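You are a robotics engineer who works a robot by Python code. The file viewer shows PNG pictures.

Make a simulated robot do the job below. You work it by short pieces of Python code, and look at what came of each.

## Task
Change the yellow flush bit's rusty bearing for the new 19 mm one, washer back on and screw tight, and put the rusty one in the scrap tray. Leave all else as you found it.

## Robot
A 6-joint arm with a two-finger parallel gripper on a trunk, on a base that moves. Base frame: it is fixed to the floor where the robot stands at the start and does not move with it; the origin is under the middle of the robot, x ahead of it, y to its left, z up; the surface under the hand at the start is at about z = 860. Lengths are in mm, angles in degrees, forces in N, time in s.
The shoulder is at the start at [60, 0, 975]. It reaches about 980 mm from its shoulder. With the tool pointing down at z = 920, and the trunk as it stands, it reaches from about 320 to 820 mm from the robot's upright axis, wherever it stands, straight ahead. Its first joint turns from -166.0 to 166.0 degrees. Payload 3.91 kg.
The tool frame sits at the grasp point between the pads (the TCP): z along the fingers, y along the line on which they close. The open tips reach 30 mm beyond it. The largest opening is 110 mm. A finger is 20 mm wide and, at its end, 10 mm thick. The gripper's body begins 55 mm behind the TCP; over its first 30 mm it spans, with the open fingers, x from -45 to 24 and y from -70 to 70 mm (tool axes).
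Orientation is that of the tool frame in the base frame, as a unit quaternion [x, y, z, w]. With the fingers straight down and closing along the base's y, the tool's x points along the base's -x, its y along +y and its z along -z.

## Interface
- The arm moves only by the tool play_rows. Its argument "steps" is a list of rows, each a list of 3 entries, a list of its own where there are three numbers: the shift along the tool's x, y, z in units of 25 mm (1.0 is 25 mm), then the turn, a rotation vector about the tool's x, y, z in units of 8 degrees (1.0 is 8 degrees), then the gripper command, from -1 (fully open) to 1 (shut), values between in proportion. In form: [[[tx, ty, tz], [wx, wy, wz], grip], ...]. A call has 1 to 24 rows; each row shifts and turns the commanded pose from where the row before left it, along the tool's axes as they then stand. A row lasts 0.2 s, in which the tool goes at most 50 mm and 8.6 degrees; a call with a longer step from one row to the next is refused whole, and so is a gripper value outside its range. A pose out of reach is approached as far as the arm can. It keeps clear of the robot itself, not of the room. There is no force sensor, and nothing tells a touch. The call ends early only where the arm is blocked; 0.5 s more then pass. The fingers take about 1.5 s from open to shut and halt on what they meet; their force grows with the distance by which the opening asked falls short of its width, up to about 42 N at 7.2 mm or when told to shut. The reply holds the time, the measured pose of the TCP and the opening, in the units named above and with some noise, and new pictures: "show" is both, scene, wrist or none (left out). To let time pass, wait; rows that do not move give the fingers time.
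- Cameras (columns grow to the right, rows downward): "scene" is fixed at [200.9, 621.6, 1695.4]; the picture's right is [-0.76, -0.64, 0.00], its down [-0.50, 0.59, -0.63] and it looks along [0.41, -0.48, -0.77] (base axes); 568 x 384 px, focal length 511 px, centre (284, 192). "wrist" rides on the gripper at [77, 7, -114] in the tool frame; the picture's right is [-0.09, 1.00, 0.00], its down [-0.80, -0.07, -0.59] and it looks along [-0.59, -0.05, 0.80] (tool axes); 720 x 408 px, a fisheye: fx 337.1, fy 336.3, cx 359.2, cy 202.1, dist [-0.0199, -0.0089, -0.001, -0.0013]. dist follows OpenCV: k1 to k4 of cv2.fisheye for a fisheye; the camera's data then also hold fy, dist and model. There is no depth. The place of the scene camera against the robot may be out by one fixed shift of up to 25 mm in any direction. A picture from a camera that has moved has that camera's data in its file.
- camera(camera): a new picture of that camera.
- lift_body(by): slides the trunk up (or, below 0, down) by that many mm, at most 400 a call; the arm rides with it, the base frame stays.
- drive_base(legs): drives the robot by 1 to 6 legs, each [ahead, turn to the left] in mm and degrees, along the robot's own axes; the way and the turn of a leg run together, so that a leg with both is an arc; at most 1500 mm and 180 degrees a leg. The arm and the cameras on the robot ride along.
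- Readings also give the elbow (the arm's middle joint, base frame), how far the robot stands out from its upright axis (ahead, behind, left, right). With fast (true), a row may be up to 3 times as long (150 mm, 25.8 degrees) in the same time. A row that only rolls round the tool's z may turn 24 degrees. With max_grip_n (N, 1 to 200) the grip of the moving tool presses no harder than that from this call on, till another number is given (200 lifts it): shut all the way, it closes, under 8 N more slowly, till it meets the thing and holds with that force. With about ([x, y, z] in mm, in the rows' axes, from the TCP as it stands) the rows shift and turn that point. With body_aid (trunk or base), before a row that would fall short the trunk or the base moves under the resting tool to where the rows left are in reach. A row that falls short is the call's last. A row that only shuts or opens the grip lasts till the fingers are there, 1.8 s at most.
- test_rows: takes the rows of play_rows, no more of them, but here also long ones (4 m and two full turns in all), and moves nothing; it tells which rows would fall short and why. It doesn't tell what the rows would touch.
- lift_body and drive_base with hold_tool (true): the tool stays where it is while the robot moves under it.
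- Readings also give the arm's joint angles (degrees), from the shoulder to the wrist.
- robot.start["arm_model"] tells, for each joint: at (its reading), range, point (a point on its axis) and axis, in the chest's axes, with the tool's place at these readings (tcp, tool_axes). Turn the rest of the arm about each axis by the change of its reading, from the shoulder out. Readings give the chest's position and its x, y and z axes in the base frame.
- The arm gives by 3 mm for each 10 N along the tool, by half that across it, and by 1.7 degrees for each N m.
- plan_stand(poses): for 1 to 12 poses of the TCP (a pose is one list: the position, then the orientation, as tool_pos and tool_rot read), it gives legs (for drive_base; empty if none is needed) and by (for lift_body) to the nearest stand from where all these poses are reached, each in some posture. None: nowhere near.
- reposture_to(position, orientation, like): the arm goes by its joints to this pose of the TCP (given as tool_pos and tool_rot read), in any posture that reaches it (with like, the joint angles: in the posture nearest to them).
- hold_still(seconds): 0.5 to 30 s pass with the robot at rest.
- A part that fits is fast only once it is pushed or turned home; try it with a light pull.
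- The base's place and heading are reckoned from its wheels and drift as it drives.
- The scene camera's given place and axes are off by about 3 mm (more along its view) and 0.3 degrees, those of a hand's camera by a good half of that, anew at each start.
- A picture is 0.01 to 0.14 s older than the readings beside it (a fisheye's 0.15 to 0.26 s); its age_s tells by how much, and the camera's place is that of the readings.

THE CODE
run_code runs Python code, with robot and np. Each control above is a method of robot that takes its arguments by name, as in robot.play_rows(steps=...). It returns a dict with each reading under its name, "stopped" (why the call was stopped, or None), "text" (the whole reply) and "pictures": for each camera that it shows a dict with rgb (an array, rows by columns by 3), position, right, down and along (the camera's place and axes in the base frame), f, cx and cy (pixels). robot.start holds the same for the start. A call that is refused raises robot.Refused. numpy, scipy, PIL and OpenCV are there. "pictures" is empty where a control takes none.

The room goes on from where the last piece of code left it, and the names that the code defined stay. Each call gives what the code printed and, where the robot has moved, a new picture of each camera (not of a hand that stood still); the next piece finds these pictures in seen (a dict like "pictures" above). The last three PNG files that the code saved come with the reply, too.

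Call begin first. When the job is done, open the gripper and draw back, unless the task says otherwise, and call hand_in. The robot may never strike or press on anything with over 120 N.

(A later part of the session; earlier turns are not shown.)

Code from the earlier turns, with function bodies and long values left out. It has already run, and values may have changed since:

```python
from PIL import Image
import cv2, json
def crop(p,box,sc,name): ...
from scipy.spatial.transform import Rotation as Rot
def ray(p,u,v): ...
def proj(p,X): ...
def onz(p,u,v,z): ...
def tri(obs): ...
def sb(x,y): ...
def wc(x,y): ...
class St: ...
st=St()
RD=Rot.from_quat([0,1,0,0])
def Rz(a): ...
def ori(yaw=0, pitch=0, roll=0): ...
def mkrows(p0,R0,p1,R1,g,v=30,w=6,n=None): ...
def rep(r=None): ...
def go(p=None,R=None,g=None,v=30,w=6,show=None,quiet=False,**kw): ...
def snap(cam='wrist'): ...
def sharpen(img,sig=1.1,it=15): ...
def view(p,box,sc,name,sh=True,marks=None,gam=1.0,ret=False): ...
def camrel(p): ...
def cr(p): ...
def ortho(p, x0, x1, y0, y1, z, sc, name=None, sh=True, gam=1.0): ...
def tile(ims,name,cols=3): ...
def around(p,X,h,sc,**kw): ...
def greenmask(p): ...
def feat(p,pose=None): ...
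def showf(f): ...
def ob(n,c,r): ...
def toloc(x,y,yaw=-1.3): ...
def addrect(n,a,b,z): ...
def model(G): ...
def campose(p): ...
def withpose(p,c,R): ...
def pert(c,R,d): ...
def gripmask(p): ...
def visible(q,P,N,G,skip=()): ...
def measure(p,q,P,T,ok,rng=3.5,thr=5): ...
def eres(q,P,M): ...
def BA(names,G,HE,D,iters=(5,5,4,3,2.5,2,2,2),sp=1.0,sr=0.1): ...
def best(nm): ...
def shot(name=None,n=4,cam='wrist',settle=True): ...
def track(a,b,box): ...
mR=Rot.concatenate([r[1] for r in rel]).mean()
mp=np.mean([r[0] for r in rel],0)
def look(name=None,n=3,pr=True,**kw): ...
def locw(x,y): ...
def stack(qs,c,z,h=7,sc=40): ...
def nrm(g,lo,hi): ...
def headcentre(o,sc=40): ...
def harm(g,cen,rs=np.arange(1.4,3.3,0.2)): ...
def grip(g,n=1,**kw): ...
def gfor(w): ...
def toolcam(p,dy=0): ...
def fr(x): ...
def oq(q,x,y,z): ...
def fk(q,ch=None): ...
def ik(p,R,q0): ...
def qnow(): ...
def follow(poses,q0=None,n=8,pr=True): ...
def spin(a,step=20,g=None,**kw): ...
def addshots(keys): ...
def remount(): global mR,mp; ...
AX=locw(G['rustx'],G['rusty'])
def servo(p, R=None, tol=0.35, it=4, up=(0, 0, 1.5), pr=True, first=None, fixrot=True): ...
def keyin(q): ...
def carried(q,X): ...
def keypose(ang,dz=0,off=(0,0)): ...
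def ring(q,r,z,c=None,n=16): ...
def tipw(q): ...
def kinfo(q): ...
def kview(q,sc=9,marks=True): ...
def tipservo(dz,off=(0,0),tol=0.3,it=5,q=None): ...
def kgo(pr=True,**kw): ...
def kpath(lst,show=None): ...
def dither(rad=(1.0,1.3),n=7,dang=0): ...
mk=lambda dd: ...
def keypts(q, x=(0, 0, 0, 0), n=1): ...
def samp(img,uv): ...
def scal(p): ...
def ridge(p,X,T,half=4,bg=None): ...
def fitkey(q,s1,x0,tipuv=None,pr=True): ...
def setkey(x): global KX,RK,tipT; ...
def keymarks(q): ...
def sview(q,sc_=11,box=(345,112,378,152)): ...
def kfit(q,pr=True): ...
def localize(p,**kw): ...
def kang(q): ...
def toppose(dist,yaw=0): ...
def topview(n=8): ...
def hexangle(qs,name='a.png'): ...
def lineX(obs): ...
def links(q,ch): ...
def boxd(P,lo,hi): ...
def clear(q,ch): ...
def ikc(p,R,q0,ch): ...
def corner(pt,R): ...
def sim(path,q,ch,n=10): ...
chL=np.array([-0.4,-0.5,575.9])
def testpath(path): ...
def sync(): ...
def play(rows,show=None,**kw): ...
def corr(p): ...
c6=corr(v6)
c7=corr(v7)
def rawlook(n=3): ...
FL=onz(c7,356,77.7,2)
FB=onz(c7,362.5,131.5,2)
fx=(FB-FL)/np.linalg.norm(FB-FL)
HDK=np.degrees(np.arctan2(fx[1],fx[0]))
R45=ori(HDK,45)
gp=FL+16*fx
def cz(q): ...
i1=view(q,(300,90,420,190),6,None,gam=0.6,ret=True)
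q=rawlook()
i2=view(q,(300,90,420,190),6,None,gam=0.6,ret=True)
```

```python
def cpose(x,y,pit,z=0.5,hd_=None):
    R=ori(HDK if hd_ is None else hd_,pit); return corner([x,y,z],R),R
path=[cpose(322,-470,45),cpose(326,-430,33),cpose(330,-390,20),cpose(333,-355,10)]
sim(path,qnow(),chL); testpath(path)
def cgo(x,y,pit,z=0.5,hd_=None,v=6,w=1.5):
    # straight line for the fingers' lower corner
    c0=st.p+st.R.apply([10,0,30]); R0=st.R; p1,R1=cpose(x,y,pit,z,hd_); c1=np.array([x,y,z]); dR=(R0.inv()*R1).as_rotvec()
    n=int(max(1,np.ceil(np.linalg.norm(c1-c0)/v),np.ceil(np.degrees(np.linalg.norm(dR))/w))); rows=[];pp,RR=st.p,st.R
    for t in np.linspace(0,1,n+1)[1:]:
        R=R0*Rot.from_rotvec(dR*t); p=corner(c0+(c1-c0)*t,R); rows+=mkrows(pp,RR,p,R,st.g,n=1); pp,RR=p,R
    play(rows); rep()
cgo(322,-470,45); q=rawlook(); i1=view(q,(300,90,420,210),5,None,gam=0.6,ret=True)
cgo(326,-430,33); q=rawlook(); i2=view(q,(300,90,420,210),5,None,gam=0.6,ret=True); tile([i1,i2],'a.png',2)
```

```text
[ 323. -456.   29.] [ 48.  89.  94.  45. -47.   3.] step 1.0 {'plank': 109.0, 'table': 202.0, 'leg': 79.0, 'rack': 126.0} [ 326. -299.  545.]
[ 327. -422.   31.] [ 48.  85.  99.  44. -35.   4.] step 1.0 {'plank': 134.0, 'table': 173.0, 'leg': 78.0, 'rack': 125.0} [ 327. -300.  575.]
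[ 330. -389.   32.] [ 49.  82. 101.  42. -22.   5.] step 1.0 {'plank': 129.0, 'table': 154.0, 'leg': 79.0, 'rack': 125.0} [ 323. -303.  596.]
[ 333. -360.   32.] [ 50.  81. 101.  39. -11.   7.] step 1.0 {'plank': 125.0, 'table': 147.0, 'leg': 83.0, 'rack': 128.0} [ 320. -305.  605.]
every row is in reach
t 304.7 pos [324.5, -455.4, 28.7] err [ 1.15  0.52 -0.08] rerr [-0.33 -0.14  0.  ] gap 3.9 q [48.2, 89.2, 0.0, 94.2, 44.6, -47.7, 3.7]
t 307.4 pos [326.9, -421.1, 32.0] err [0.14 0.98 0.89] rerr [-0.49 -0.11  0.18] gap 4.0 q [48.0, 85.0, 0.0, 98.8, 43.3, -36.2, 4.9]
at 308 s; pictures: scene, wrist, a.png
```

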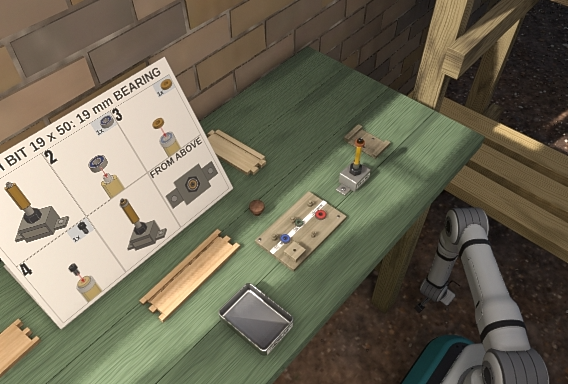

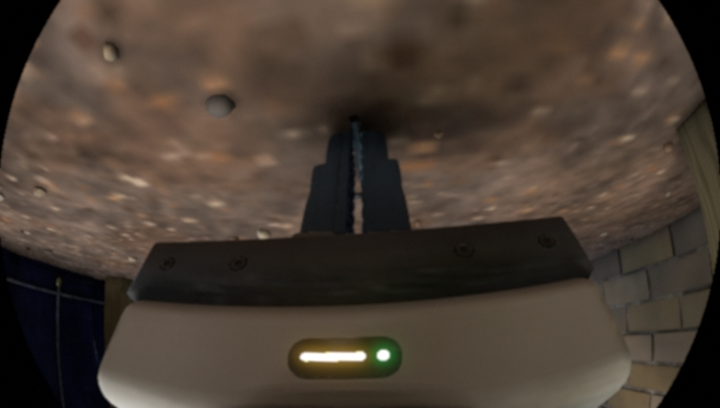

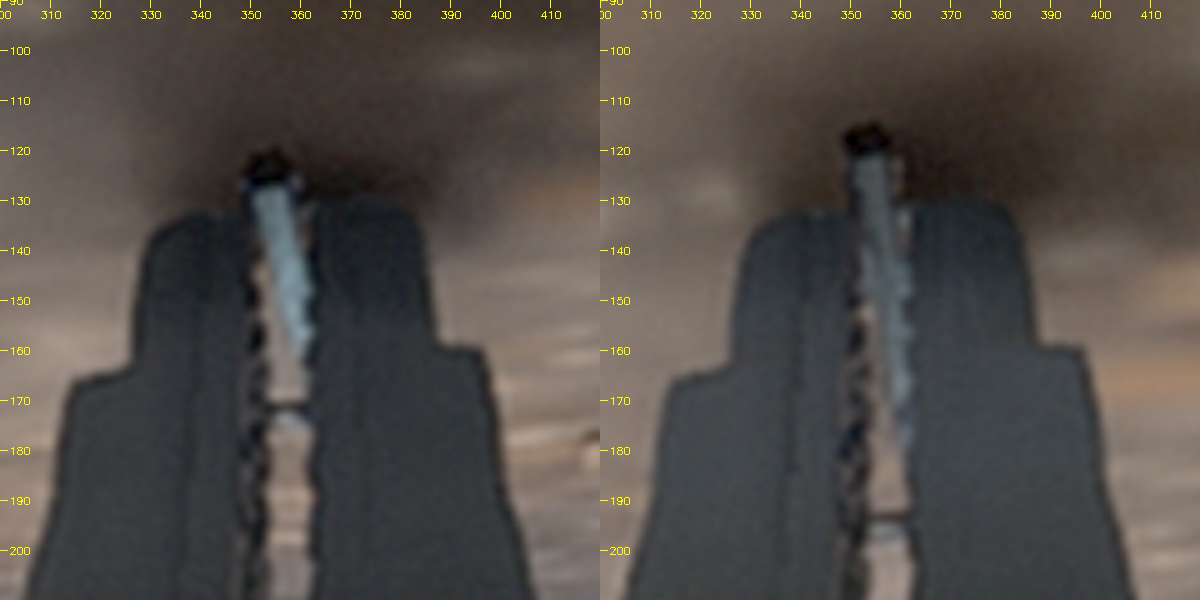

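```python
cgo(330,-390,20); cgo(335,-355,12)
grip(gfor(24)); go(st.p+[0,0,25],v=6,quiet=True); qa=rawlook()
p_=np.array([332,-378,75.]); hd2=np.degrees(np.arctan2(p_[1],p_[0]-60))
path=[(p_,ori(hd2,12)),(p_,ori(hd2,0)),(p_,ori(HDK,0))]
sim(path,qnow(),chL); testpath(path)
for a in path: go(*a,v=10,w=3)
qb=rawlook()
tile([view(qa,(280,60,440,240),4,None,gam=0.6,ret=True),view(qb,(280,60,440,240),4,None,gam=0.6,ret=True)],'a.png',2)
```

```text
t 310.1 pos [332.2, -387.9, 32.0] err [ 2.12  1.24 -0.11] rerr [-0.63 -0.02  0.05] gap 4.0 q [48.7, 81.9, 0.0, 100.9, 41.8, -22.6, 5.2]
t 311.8 pos [334.9, -356.0, 31.4] err [ 0.24  2.53 -0.52] rerr [-0.28  0.02  0.09] gap 4.0 q [48.2, 80.7, 0.0, 102.2, 38.9, -14.3, 8.5]
[ 332. -378.   75.] [ 54.  75. 107.   0. -14.   0.] step 4.0 {'plank': 106.0, 'table': 123.0, 'leg': 83.0, 'rack': 129.0} [ 291. -321.  646.]
[ 332. -378.   75.] [ 54.  75. 100.   0.   5.   0.] step 2.0 {'plank': 91.0, 'table': 127.0, 'leg': 115.0, 'rack': 143.0} [ 291. -321.  645.]
[ 332. -378.   75.] [ 54.  75. 100.   0.   5.  41.] step 4.0 {'plank': 91.0, 'table': 129.0, 'leg': 115.0, 'rack': 143.0} [ 291. -321.  645.]
every row is in reach
t 317.5 pos [333.4, -376.9, 75.4] err [1.4 1.1 0.4] rerr [-0.29  0.02  0.03] gap 23.5 q [54.0, 74.6, 0.0, 107.2, 0.9, -14.0, -0.6]
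t 318.7 pos [333.6, -375.8, 74.6] err [ 1.6  2.2 -0.4] rerr [-0.26  0.    0.11] gap 23.5 q [53.9, 74.7, 0.0, 100.6, -1.6, 4.4, 1.9]
t 321.8 pos [333.1, -376.4, 73.8] err [ 1.1  1.6 -1.2] rerr [-0.15  0.17  0.04] gap 23.5 q [54.0, 74.7, 0.0, 100.3, -2.3, 4.9, 43.7]
at 322 s; pictures: scene, wrist, a.png
```

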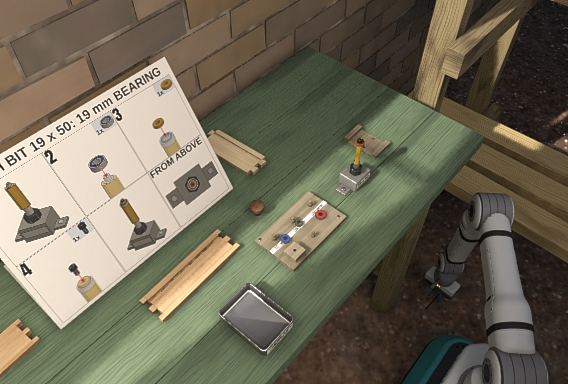

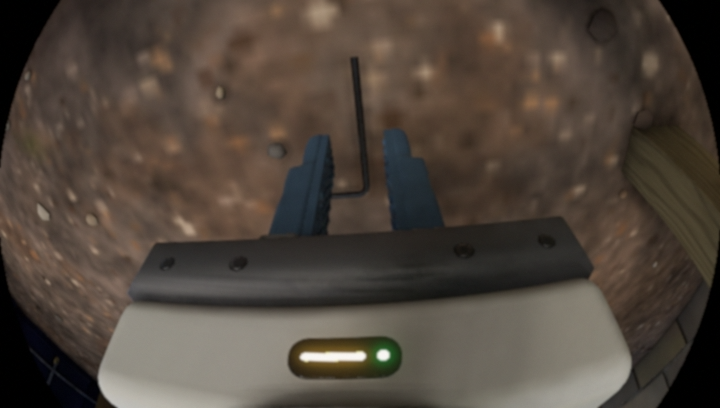

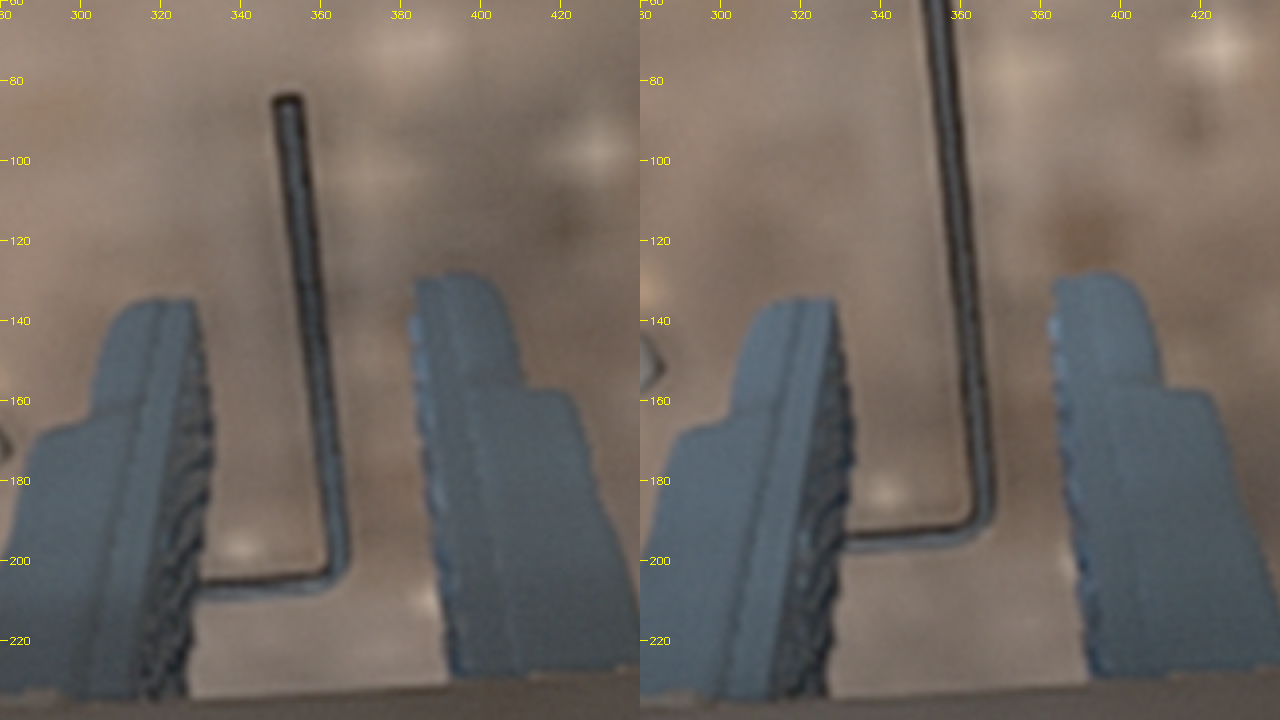

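```python
e1=tri([(qa,351.7,85),(qb,354,58)]); e2=tri([(qa,365,205),(qb,366.5,193)]); print(e1,e2)
FL=onz(qb,354,58,2); FB=onz(qb,366.5,193,2); print(FL,FB,np.linalg.norm(FB-FL),onz(qa,351.7,85,2),onz(qa,365,205,2))
fx=(FB-FL)/np.linalg.norm(FB-FL); HDK=np.degrees(np.arctan2(fx[1],fx[0])); print(HDK)
gp=FB-38*fx; Rf=ori(HDK,0)
off=qb['TP']-st.p; print(off,(qb['TR']*st.R.inv()).as_rotvec(degrees=True))
go([gp[0]-off[0],gp[1]-off[1],38],Rf,g=gfor(14),v=8); q=rawlook(); print(q['TP'],q['TR'].inv().apply(gp-q['TP']))
view(q,(300,50,420,235),5,'a.png',gam=0.6,marks=proj(q,[FB,FL,gp]))
```

```text
(array([ 336.88, -341.72,    0.12]), [array([ 0.2, -0. ]), array([-0.2,  0. ])]) (array([ 328.12, -433.22,    0.23]), [array([ 0.1, -0. ]), array([-0.1,  0. ])])
[ 337.1  -341.35    2.  ] [ 328.33 -431.99    2.  ] 91.06449063393548 [ 336.95 -340.7     2.  ] [ 328.36 -431.19    2.  ]
-95.52504670866725
[ 0.76  0.46 -0.83] [-0.15  0.17  0.14]
t 323.9 pos [333.0, -393.5, 38.5] err [1.77 1.13 0.5 ] rerr [-0.32  0.02  0.26] gap 15.0 q [55.3, 80.2, 0.0, 93.8, -1.8, 5.8, 41.7]
[ 331.42 -393.8    37.86] [-0.16  0.56 35.86]
at 324 s; pictures: scene, wrist, a.png
```

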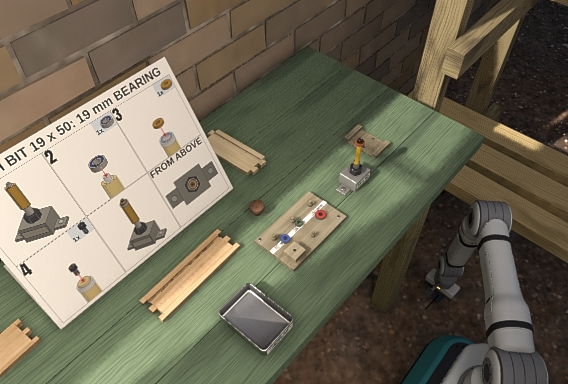

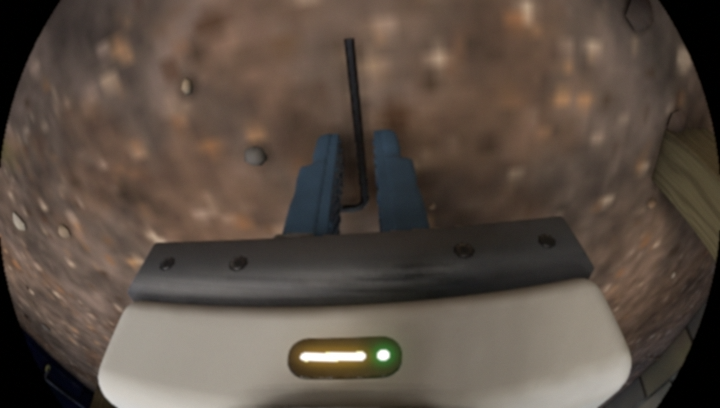

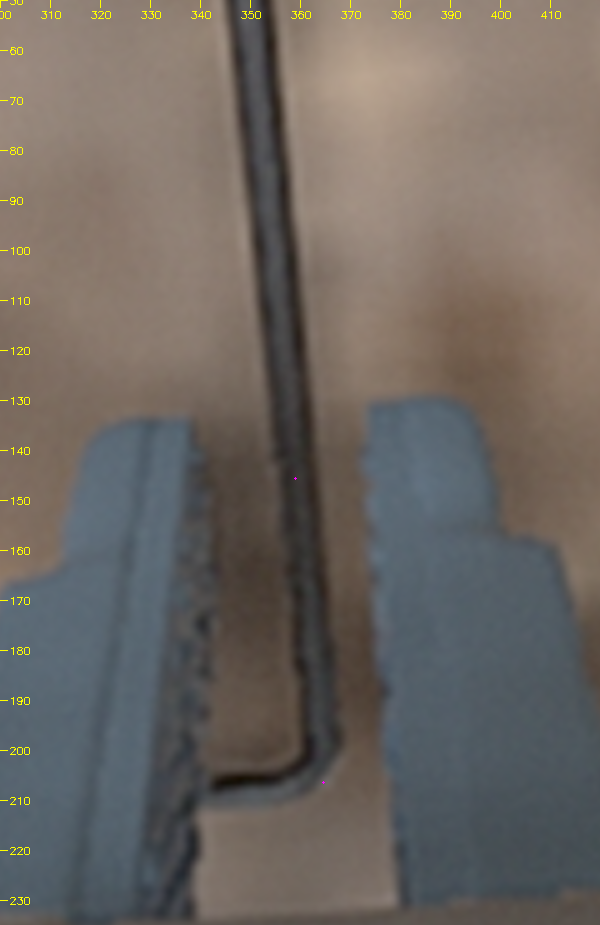

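```python
go(st.p+[0.7,0,-6],v=3,quiet=True); q=rawlook(); print(q['TP'],st.p[2])
for i in range(3):
    go(st.p+[0,0,-1.2],quiet=True); q=rawlook(); print(q['TP'],q['tp'][2],st.p[2])
grip(gfor(7)); grip(1,max_grip_n=10); q=rawlook(); print(q['TP'],q['gap'])
i1=view(q,(300,20,420,235),4,None,gam=0.6,ret=True)
go(st.p+[0,0,6],v=2,quiet=True); go(st.p+[0,0,20],v=5,quiet=True); robot.hold_still(seconds=2); q=rawlook(); print(q['TP'],q['gap']); qh=q
tile([i1,view(q,(300,20,420,235),4,None,gam=0.6,ret=True)],'a.png',2)
```

```text
[ 332.05 -393.39   31.55] 31.999999999999986
[ 331.88 -393.3    30.95] 30.5 30.799999999999986
[ 331.93 -393.37   30.67] 30.1 29.599999999999987
[ 331.94 -393.38   30.61] 30.1 28.399999999999988
[ 331.89 -395.53   30.83] 3.7
[ 332.35 -394.29   52.28] 3.6
at 335 s; pictures: scene, wrist, a.png
```

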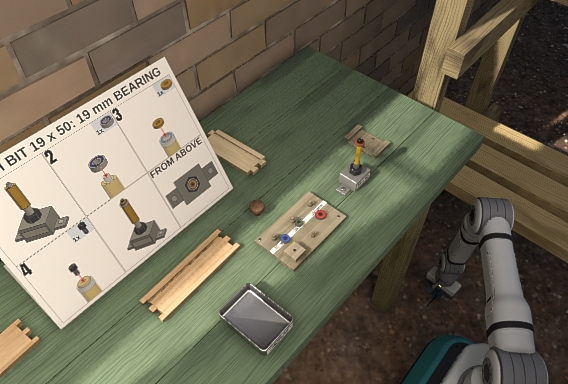

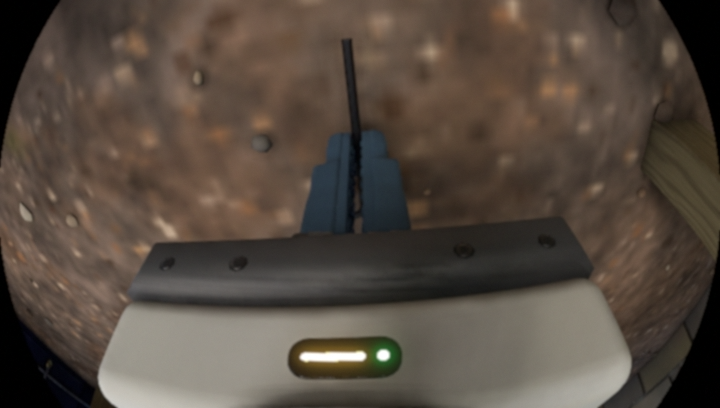

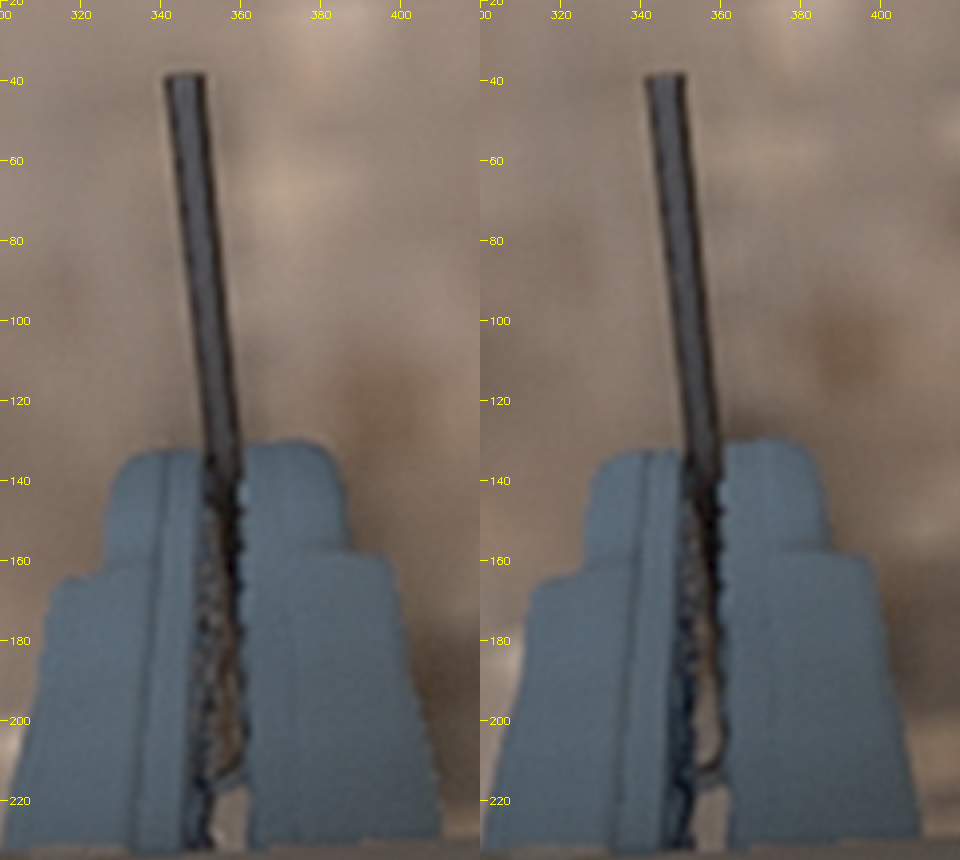

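```python
def keychk(q=None):
    q=q or rawlook(); print('key px shift',track(qh,q,(338,30,358,60)),'gap',q['gap']); return q
go(st.p+[0,10,10],ori(-60),v=6,w=3,quiet=True); robot.hold_still(seconds=10); q=keychk()
path=[([318,-375,200],ori(-58)),([280,-325,300],ori(-56)),([265,-305,360],ori(-56))]
sim(path,qnow(),chL); testpath(path)
for a in path: go(*a,v=12,w=3)
q=keychk(); view(q,(300,20,420,235),4,'a.png',gam=0.6)
```

```text
key px shift [0.24 0.19] gap 3.6
[ 318 -375  200] [ 55.  57. 113.   0.  10.   3.] step 2.0 {'plank': 88.0, 'table': 105.0, 'leg': 119.0, 'rack': 146.0} [ 261. -293.  763.]
[ 280 -325  300] [ 56.  40. 129.   0.  11.   0.] step 2.0 {'plank': 92.0, 'table': 106.0, 'leg': 126.0, 'rack': 156.0} [ 219. -235.  861.]
[ 265 -305  360] [ 56.  29. 135.   0.  17.   0.] step 1.0 {'plank': 131.0, 'table': 125.0, 'leg': 147.0, 'rack': 193.0} [ 186. -187.  909.]
every row is in reach
t 351.4 pos [319.1, -373.7, 199.0] err [ 1.1  1.3 -1. ] rerr [-0.06 -0.1   0.26] gap 3.6 q [55.3, 56.9, 0.0, 113.7, 0.0, 9.3, 2.5]
t 353.7 pos [279.9, -320.8, 298.2] err [-0.1  4.2 -1.8] rerr [-0.36 -0.2   0.05] gap 3.6 q [55.6, 39.7, 0.0, 129.9, 0.0, 10.1, 0.2]
t 355.3 pos [264.5, -301.2, 358.1] err [-0.5  3.8 -1.9] rerr [-0.36 -0.2   0.21] gap 3.6 q [55.9, 28.6, 0.0, 135.4, 0.0, 15.6, -0.2]
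key px shift [0.05 0.39] gap 3.6
at 356 s; pictures: scene, wrist, a.png
```

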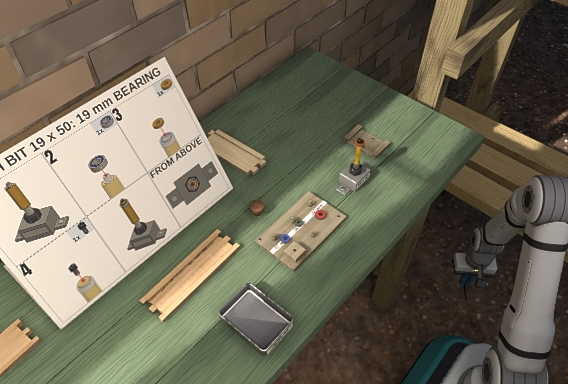

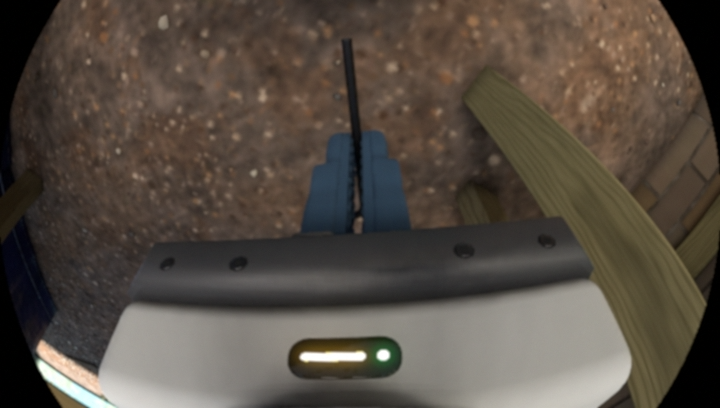

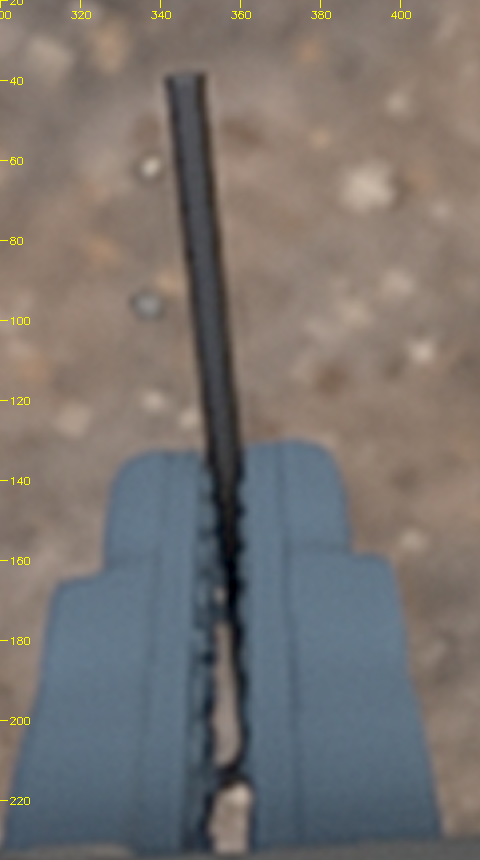

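```python
for i in range(2):
    r=robot.lift_body(by=200); st.p[2]+=200; st.last=r; rep(); print(r['stopped'],r['trunk travel left (down, up)'])
q=keychk()
go([265,-290,950],v=15); go([450,-190,950],v=15); go([540,-160,950],v=15); q=keychk(look())
```

```text
t 358.8 pos [264.4, -301.8, 557.2] err [-0.6  3.2 -2.8] rerr [-0.36 -0.2   0.31] gap 3.6 q [56.0, 28.3, 0.0, 135.5, 0.0, 15.9, -0.3]
None [-200.0, 410.0]
t 361.8 pos [264.8, -301.7, 758.1] err [-0.2  3.3 -1.9] rerr [-0.31 -0.09  0.31] gap 3.6 q [56.0, 28.6, 0.0, 135.4, 0.0, 15.7, -0.2]
None [-400.0, 210.0]
key px shift [0.53 0.34] gap 3.6
t 365.3 pos [263.2, -286.4, 949.4] err [-1.8  3.6 -0.6] rerr [-0.31 -0.09  0.31] gap 3.6 q [54.5, 1.6, 0.0, 130.5, 0.0, 47.5, 1.2]
t 368.6 pos [450.0, -185.7, 948.4] err [ 0.   4.3 -1.6] rerr [-0.41 -0.04  0.21] gap 3.6 q [25.4, 12.0, 0.0, 117.4, -0.3, 50.4, 30.6]
t 370.4 pos [539.1, -154.2, 946.1] err [-0.9  5.8 -3.9] rerr [-0.41 -0.04  0.21] gap 3.6 q [17.8, 21.1, 0.0, 104.2, -0.3, 54.5, 38.1]
true-cmd [-1.35  4.41 -3.87] [-0.29 -0.17  0.15] read-cmd [-1.2  5.7 -3.6] n 58 gap 3.6
key px shift [-0.67  1.  ] gap 3.6
at 371 s; pictures: scene, wrist
```

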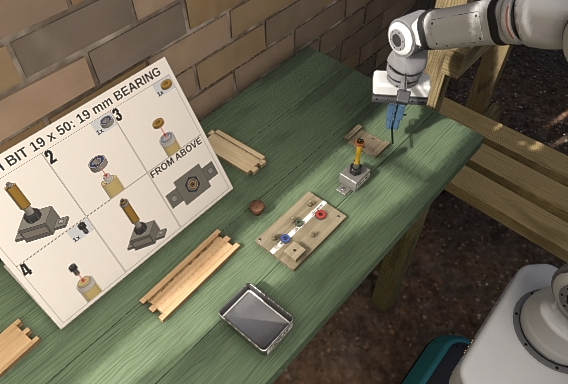

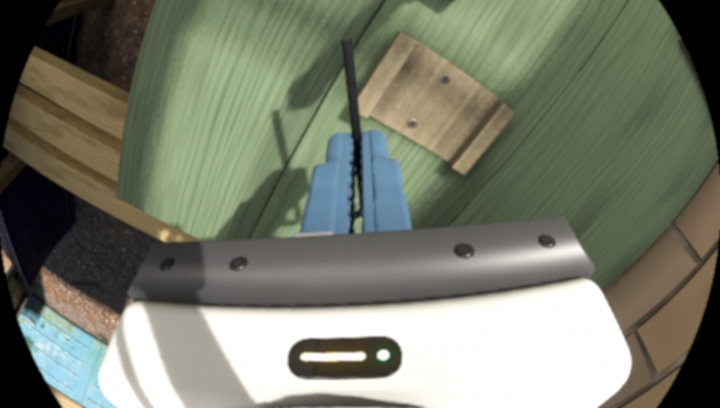

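```python
st.p=st.p+[-1,4.6,-3.7]; st.R=Rot.from_rotvec([-0.3,-0.1,0.2],degrees=True)*st.R
go([576.5,-150,935],ori(-118),v=8,w=4,quiet=True); go([576.5,-147,925],ori(-179.9),v=8,w=4); q=look(); keychk(q)
q=servo([576.5,-147,906],None,tol=0.7,first=q)
view(q,(280,10,440,235),4,'a.png',gam=0.7)
```

```text
t 378.1 pos [577.0, -145.4, 927.6] err [0.5 1.6 2.6] rerr [-0.    0.11 -0.21] gap 3.6 q [15.8, 26.8, 0.0, 98.6, -0.1, 54.8, 164.3]
true-cmd [-0.95 -0.03  1.79] [-0.01  0.19 -0.14] read-cmd [0.7 1.6 2.4] n 254 gap 3.6
key px shift [ 3.3 29.6] gap 3.6
servo err [-0.32  0.14 -0.05] rot None its 1 n 228 gap 3.6
at 380 s; pictures: scene, wrist, a.png
```

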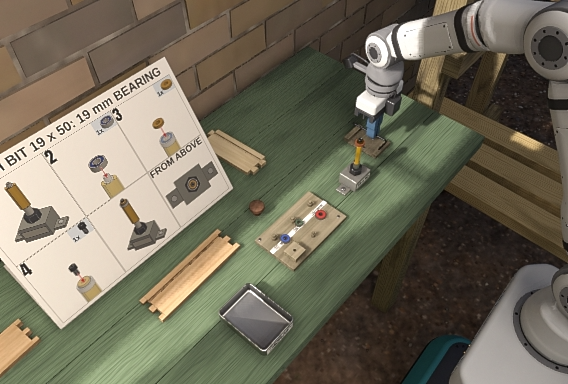

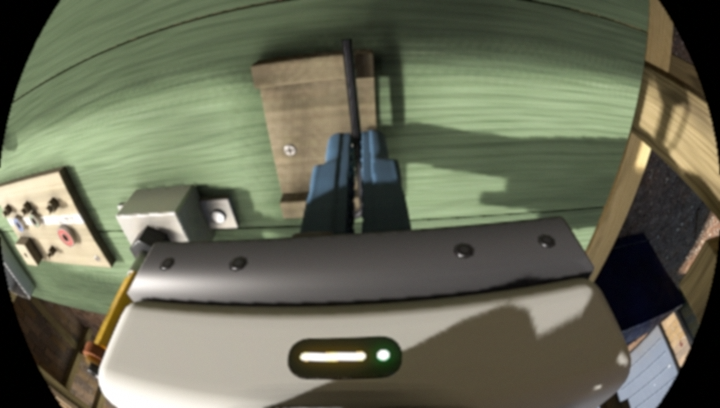

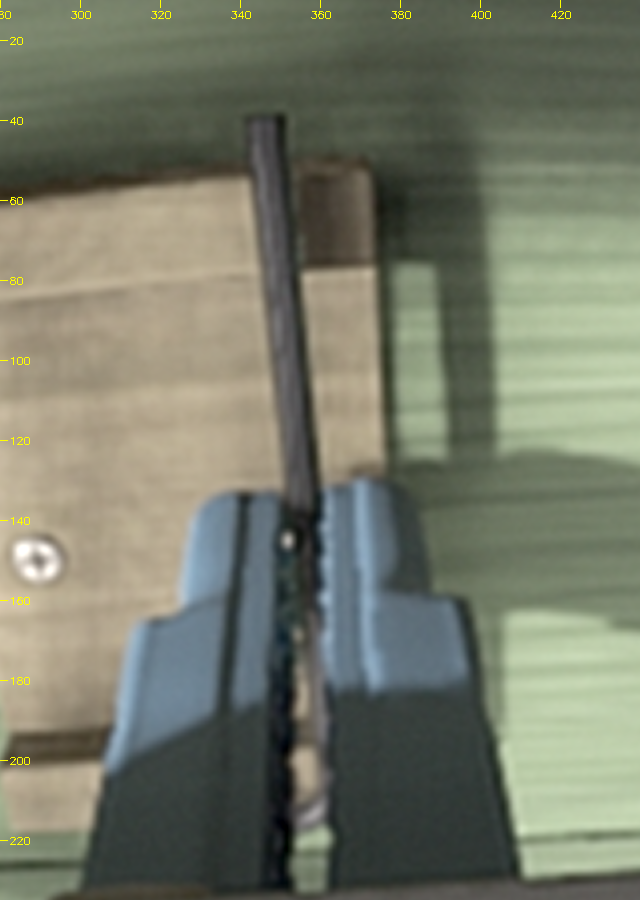

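```python
go(st.p-[0,0,4.6],v=2,quiet=True); q=look(); print(q['TP'])
grip(gfor(22)); go(st.p+[0,0,45],v=10,quiet=True); q=look('kr1')
ortho(q,515,640,-170,-90,873,7,'a.png')
```

```text
true-cmd [-1.81 -0.13  2.63] [-0.09  0.1  -0.01] read-cmd [-0.65  0.57  1.89] n 216 gap 3.6
[ 575.64 -147.1   902.24]
true-cmd [-1.33 -0.15  2.69] [ 0.01  0.19 -0.1 ] read-cmd [-0.25  0.47  2.69] n 279 gap 21.5
at 384 s; pictures: scene, wrist, a.png
```

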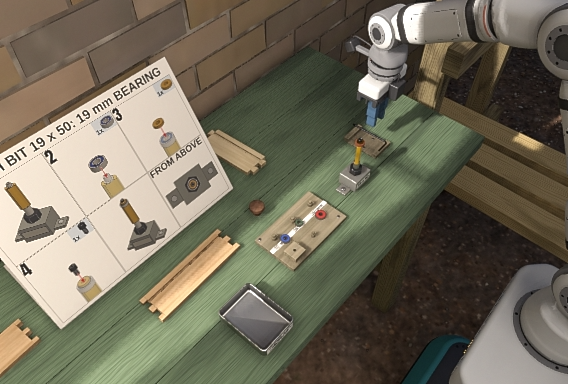

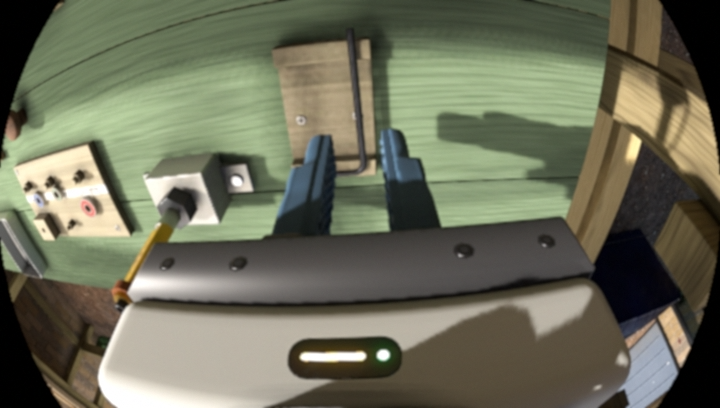

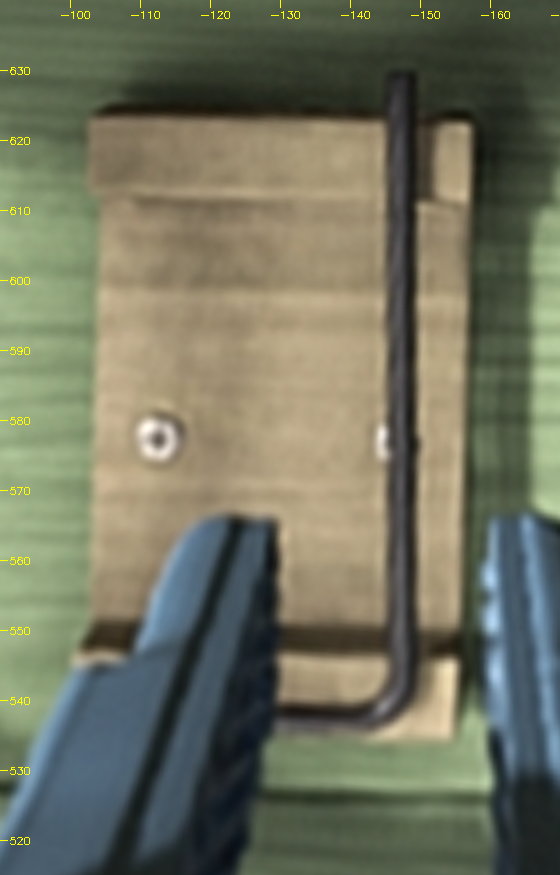

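```python
st.p=st.p+[-0.6,0,2.4]
go([560,-150,1040],v=20,g=-1,quiet=True,max_grip_n=200); spin(-179.9); 
Rs=ori(50,55); ps=np.array([AX[0],AX[1],978])-Rs.apply([-2,0,-12])
path=[([500,-60,1050],ori(50,0)),(ps+[0,0,60],Rs),(ps,Rs)]
CH=np.array([-0.8,0,976.]); follow(path)
for a in path: go(*a,quiet=True,w=7)
q=look('side0'); print(q['position'])
def sideview(q,c=None,z0=960,z1=1000,h=16,sc=24,gam=0.6):
    c=AX if c is None else c
    v=np.array([c[0],c[1],0])-q['position']; v[2]=0; v/=np.linalg.norm(v); e=np.cross(v,[0,0,1])
    S,Z=np.meshgrid(np.arange(-h,h,1/sc),z1-np.arange(0,z1-z0,1/sc)); X=np.array([c[0],c[1],0])+S[...,None]*e+Z[...,None]*[0,0,1]
    uv=proj(q,X.reshape(-1,3)).reshape(*S.shape,2); o=samp(sharpen(q['img']),uv); o=np.ascontiguousarray((255*(np.clip(o,0,255)/255)**gam).astype(np.uint8))
    for z in range(int(z0)+1,int(z1)):
        Y=int((z1-z)*sc); cv2.line(o,(0,Y),(12 if z%2==0 else 6,Y),(255,255,0),1)
        if z%2==0: cv2.putText(o,str(z),(14,Y+4),0,0.4,(255,255,0),1)
    for s_ in range(-int(h)+1,int(h)):
        X_=int((s_+h)*sc); cv2.line(o,(X_,0),(X_,10 if s_%2==0 else 5),(255,255,0),1)
        if s_%2==0: cv2.putText(o,str(s_),(X_-6,22),0,0.4,(255,255,0),1)
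    return o
Image.fromarray(sideview(q)).save('a.png')
```

```text
[ 500  -60 1050] [  8.   8. 106.   0.  67. -58.] min|j5| 67.0 maxstep 5.0 e 0.0
[ 541.  -11. 1029.] [  20.    9.  123.   72.   54. -120.] min|j5| 51.0 maxstep 10.0 e 0.0
[541. -11. 969.] [  20.   15.  127.   80.   52. -132.] min|j5| 52.0 maxstep 1.0 e 0.0
true-cmd [ 0.97 -0.84 -1.12] [-0.12  0.45 -0.4 ] read-cmd [ 2.02  0.34 -0.88] n 211 gap 109.5
[ 449.03 -110.25  973.06]
at 393 s; pictures: scene, wrist, a.png
```

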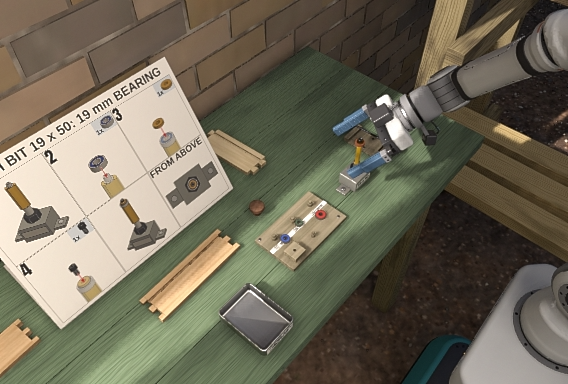

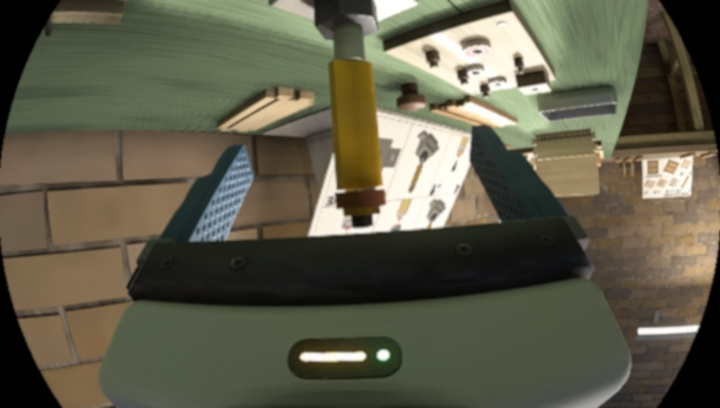

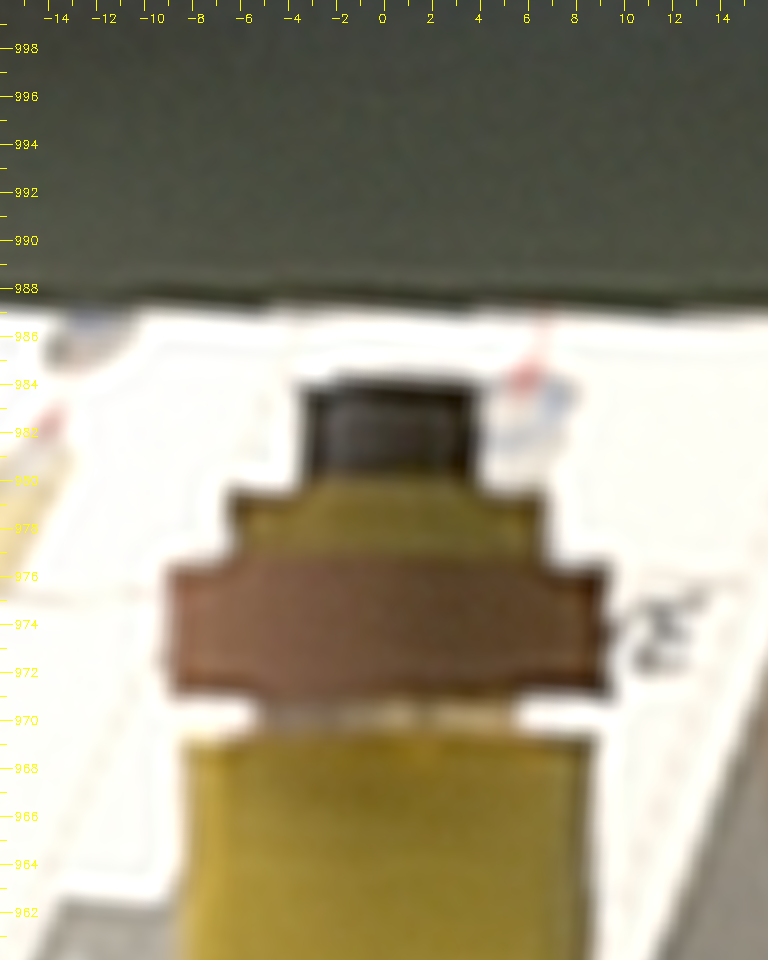

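```python
go(ps+[0,0,70],quiet=True); go([AX[0],AX[1],1040],ori(0),quiet=True,w=7,g=gfor(30))
def yawto(y,step=20,g=None,**kw):
    # pure roll about the tool's axis, to the given yaw (within -172..168)
    cur=(st.R*RD.inv()).as_euler('zyx',degrees=True)[0]
    if abs(y-cur)>0.01: return spin(-(y-cur),step,g,**kw)
errs=[]
for y in (0,-80,-160,80,160,0):
    yawto(y); q=look(); errs.append(np.r_[q['TP']-q['cp'],(q['TR']*q['cR'].inv()).as_rotvec(degrees=True)])
print(np.mean(errs,0))
```

```text
true-cmd [ 0.37 -0.03 -0.57] [-0.11  0.08 -0.03] read-cmd [ 0.9   0.29 -0.6 ] n 327 gap 29.7
true-cmd [ 0.42 -0.17 -1.98] [0.02 0.24 0.07] read-cmd [ 0.4   1.19 -1.  ] n 91 gap 29.7
true-cmd [-0.43 -0.18 -0.25] [-0.09  0.13 -0.21] read-cmd [-0.2  -0.01 -0.8 ] n 296 gap 29.7
true-cmd [-0.23  0.34 -1.16] [ 0.04  0.18 -0.09] read-cmd [ 1.4   1.49 -0.8 ] n 119 gap 29.7
true-cmd [ 0.99  1.02 -0.73] [-0.3   0.32 -0.25] read-cmd [ 0.7   0.19 -1.2 ] n 292 gap 29.7
true-cmd [ 0.95  1.21 -1.29] [-0.05  0.28 -0.17] read-cmd [ 0.1   1.99 -0.9 ] n 324 gap 29.7
[ 0.34  0.37 -1.   -0.08  0.21 -0.11]
at 409 s; pictures: scene, wrist
```

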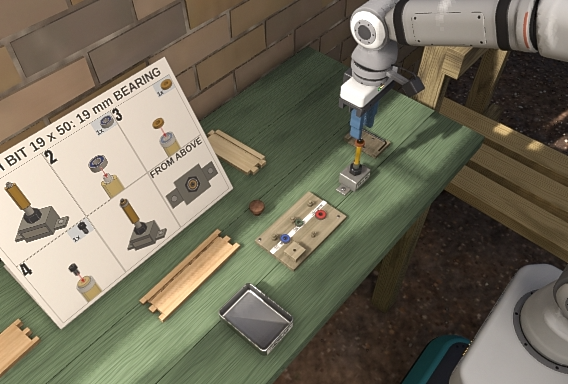

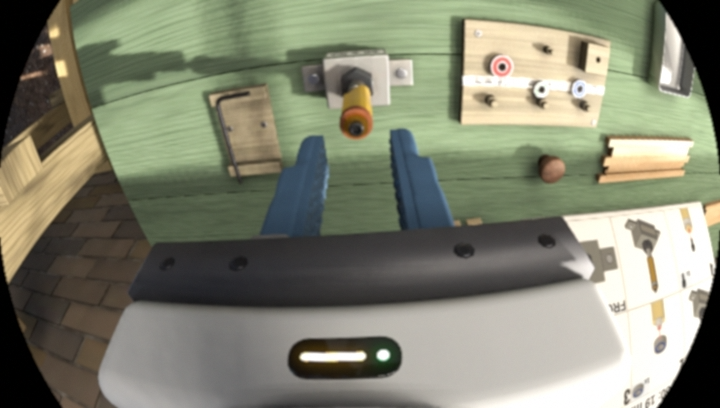

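```python
m=np.mean(errs,0); st.p=st.p+m[:3]; st.R=Rot.from_rotvec(m[3:],degrees=True)*st.R
go([AX[0],AX[1],1020],ori(0),g=gfor(11),quiet=True)
q=servo([AX[0],AX[1],1017],None,tol=0.4)
def hview(q,sc=8,box=(325,115,390,180),marks=None): return view(q,box,sc,None,gam=0.65,ret=True,marks=marks)
ims=[hview(q,marks=ring(q,4,984.5))]
for dz in (4.5,1.2,1.2,1.2,1.2):
    go(st.p-[0,0,dz],v=3,quiet=True); q=look(pr=False); print(st.p[2].round(1),q['TP']-[*AX,0])
ims.append(hview(q,marks=ring(q,4,984.5))); tile(ims,'a.png',2)
go(st.p+[0,0,3],quiet=True); q=look(pr=False); print(st.p[2].round(1),q['TP']-[*AX,0])
```

```text
servo err [ 0.39 -0.39  0.22] rot None its 1 n 313 gap 10.7
1013.0 [   0.7    -0.36 1013.15]
1011.8 [   0.84   -0.34 1012.02]
1010.6 [   0.29   -1.32 1010.62]
1009.4 [   0.33   -1.34 1010.46]
1008.2 [   0.32   -1.32 1010.43]
1011.2 [   0.42   -1.04 1011.47]
at 417 s; pictures: scene, wrist, a.png
```

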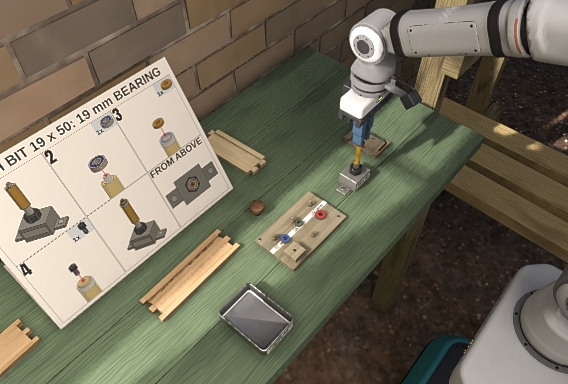

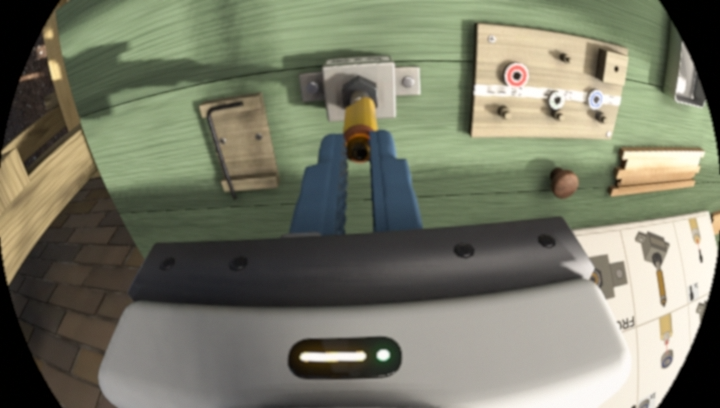

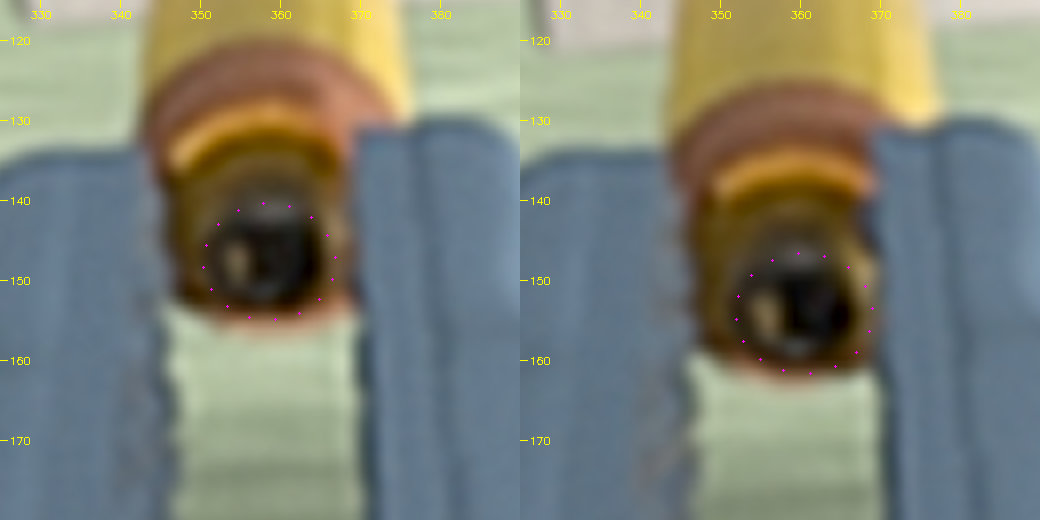

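```python
ZC=1011.3
go([AX[0]-0.4,AX[1]+0.7,ZC],g=gfor(16),quiet=True)
def headfit(q,z0=984.5):
    # height of the head's top from its far rim and its sides, against the ring's far rim
    return None
q=look('u0'); ims=[hview(q,6,marks=ring(q,4,984.5))]
yawto(-168); q=look()
grip(1,max_grip_n=25); q=look(); ims.append(hview(q,6,marks=ring(q,4,984.5)))
yawto(-85,step=12); q=look()
yawto(0,step=12); q=look(); ims.append(hview(q,6,marks=ring(q,4,984.5)))
yawto(163,step=15); q=look(); ims.append(hview(q,6,marks=ring(q,4,984.5)))
grip(gfor(16)); q=look(); ims.append(hview(q,6,marks=ring(q,4,984.5)))
yawto(0); q=look('u1'); ims.append(hview(q,6,marks=ring(q,4,984.5)))
tile(ims,'a.png',3)
```

```text
true-cmd [-0.44 -0.07  0.94] [ 0.23 -0.13 -0.13] read-cmd [-1.1  -0.41  0.5 ] n 312 gap 15.4
true-cmd [-0.61 -0.36  0.94] [ 0.11 -0.16 -0.15] read-cmd [-0.4   0.09 -0.3 ] n 309 gap 15.4
true-cmd [-0.37 -0.95  0.74] [-0.06 -0.23 -0.11] read-cmd [ 0.4  -0.51  1.  ] n 307 gap 6.9
true-cmd [ 0.47 -1.59 -0.19] [ 0.11 -0.23  0.11] read-cmd [ 0.8  -0.81  1.2 ] n 78 gap 6.9
true-cmd [ 0.86 -0.85  0.34] [ 0.13 -0.18  0.2 ] read-cmd [ 0.9  -0.31  1.5 ] n 313 gap 6.9
true-cmd [-0.24 -0.75  1.6 ] [-0.18 -0.1   0.28] read-cmd [ 0.4  -0.21  1.9 ] n 283 gap 6.9
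true-cmd [-0.98  0.31  1.24] [-0.17 -0.19 -0.23] read-cmd [-0.4   0.39  0.4 ] n 288 gap 15.8
true-cmd [ 0.28 -0.39  0.51] [-0.03 -0.08 -0.2 ] read-cmd [0.7  1.29 1.5 ] n 316 gap 15.8
at 434 s; pictures: scene, wrist, a.png
```

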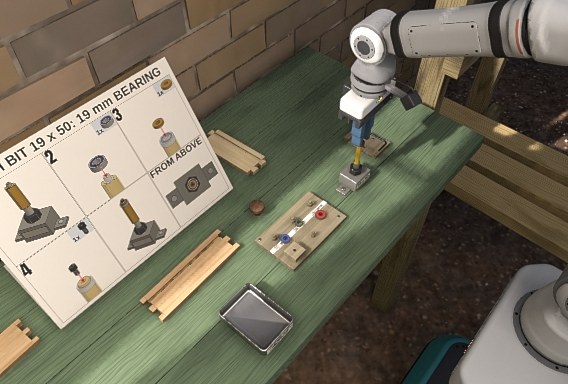

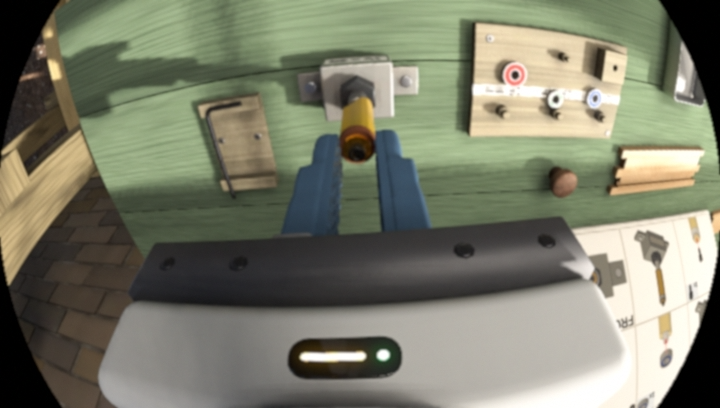

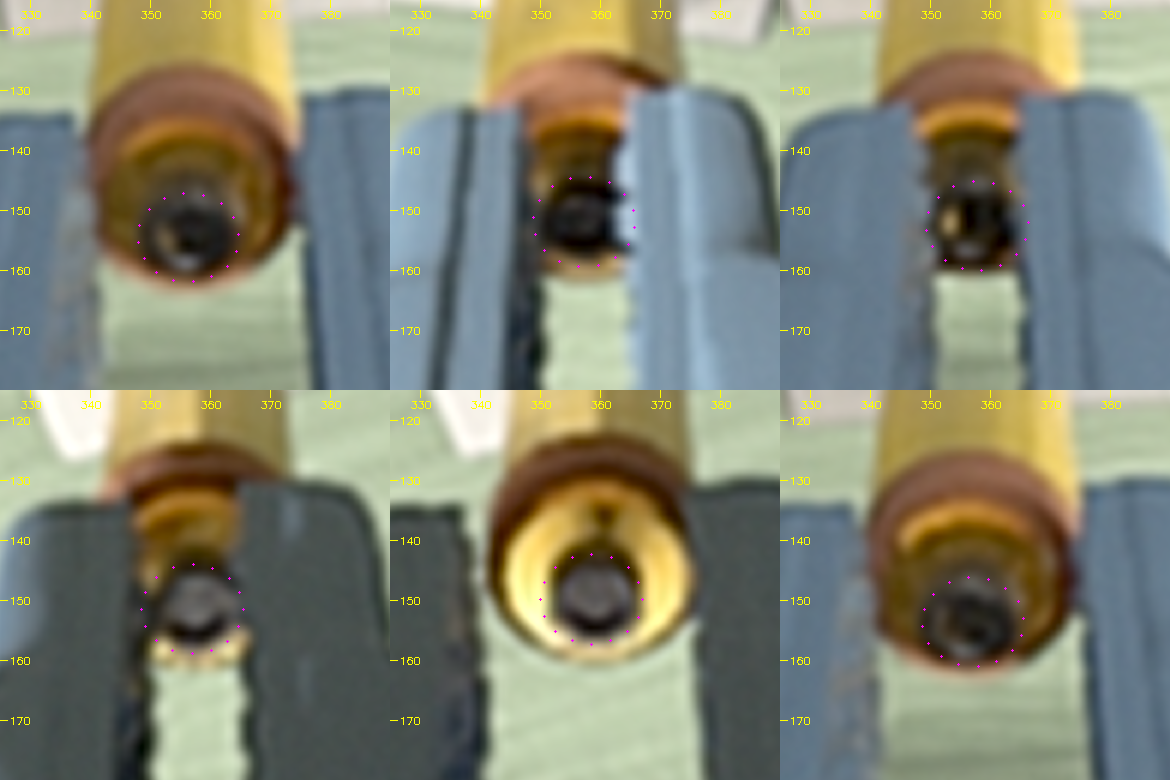

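```python
go([AX[0]-0.2,AX[1]+0.1,ZC+2],quiet=True); go([AX[0]-0.2,AX[1]+0.1,ZC],quiet=True)
nst=1
def unstroke(zc,F=20):
    global nst
    go([st.p[0],st.p[1],zc],quiet=True); yawto(-168); grip(1,max_grip_n=F); q0=look(pr=False)
    yawto(163,step=18); q1=look(pr=False); nst+=1
    go(st.p+[0,0,3.5],quiet=True,v=2); q2=look(pr=False)
    print('stroke',nst,'z start',q0['TP'][2].round(2),'end',q1['TP'][2].round(2),'pull',q2['TP'][2].round(2),'cmd',st.p[2].round(1),'gap',q2['gap'],'xy',q2['TP'][:2]-AX)
    free=q2['TP'][2]-q1['TP'][2]>2
    if not free:
        go(st.p-[0,0,3.5],quiet=True); grip(gfor(16)); yawto(0)
    return free,look(pr=False)
ims=[]
for i in range(2):
    free,q=unstroke(ZC); ims.append(hview(q,8,marks=ring(q,4,984.5)))
    if free: break
tile(ims,'a.png',2)
```

```text
stroke 2 z start 1011.87 end 1012.78 pull 1012.79 cmd 1014.8 gap 7.0 xy [ 0.06 -0.19]
stroke 3 z start 1011.28 end 1012.63 pull 1012.79 cmd 1014.8 gap 6.7 xy [-0.48  0.19]
at 463 s; pictures: scene, wrist, a.png
```

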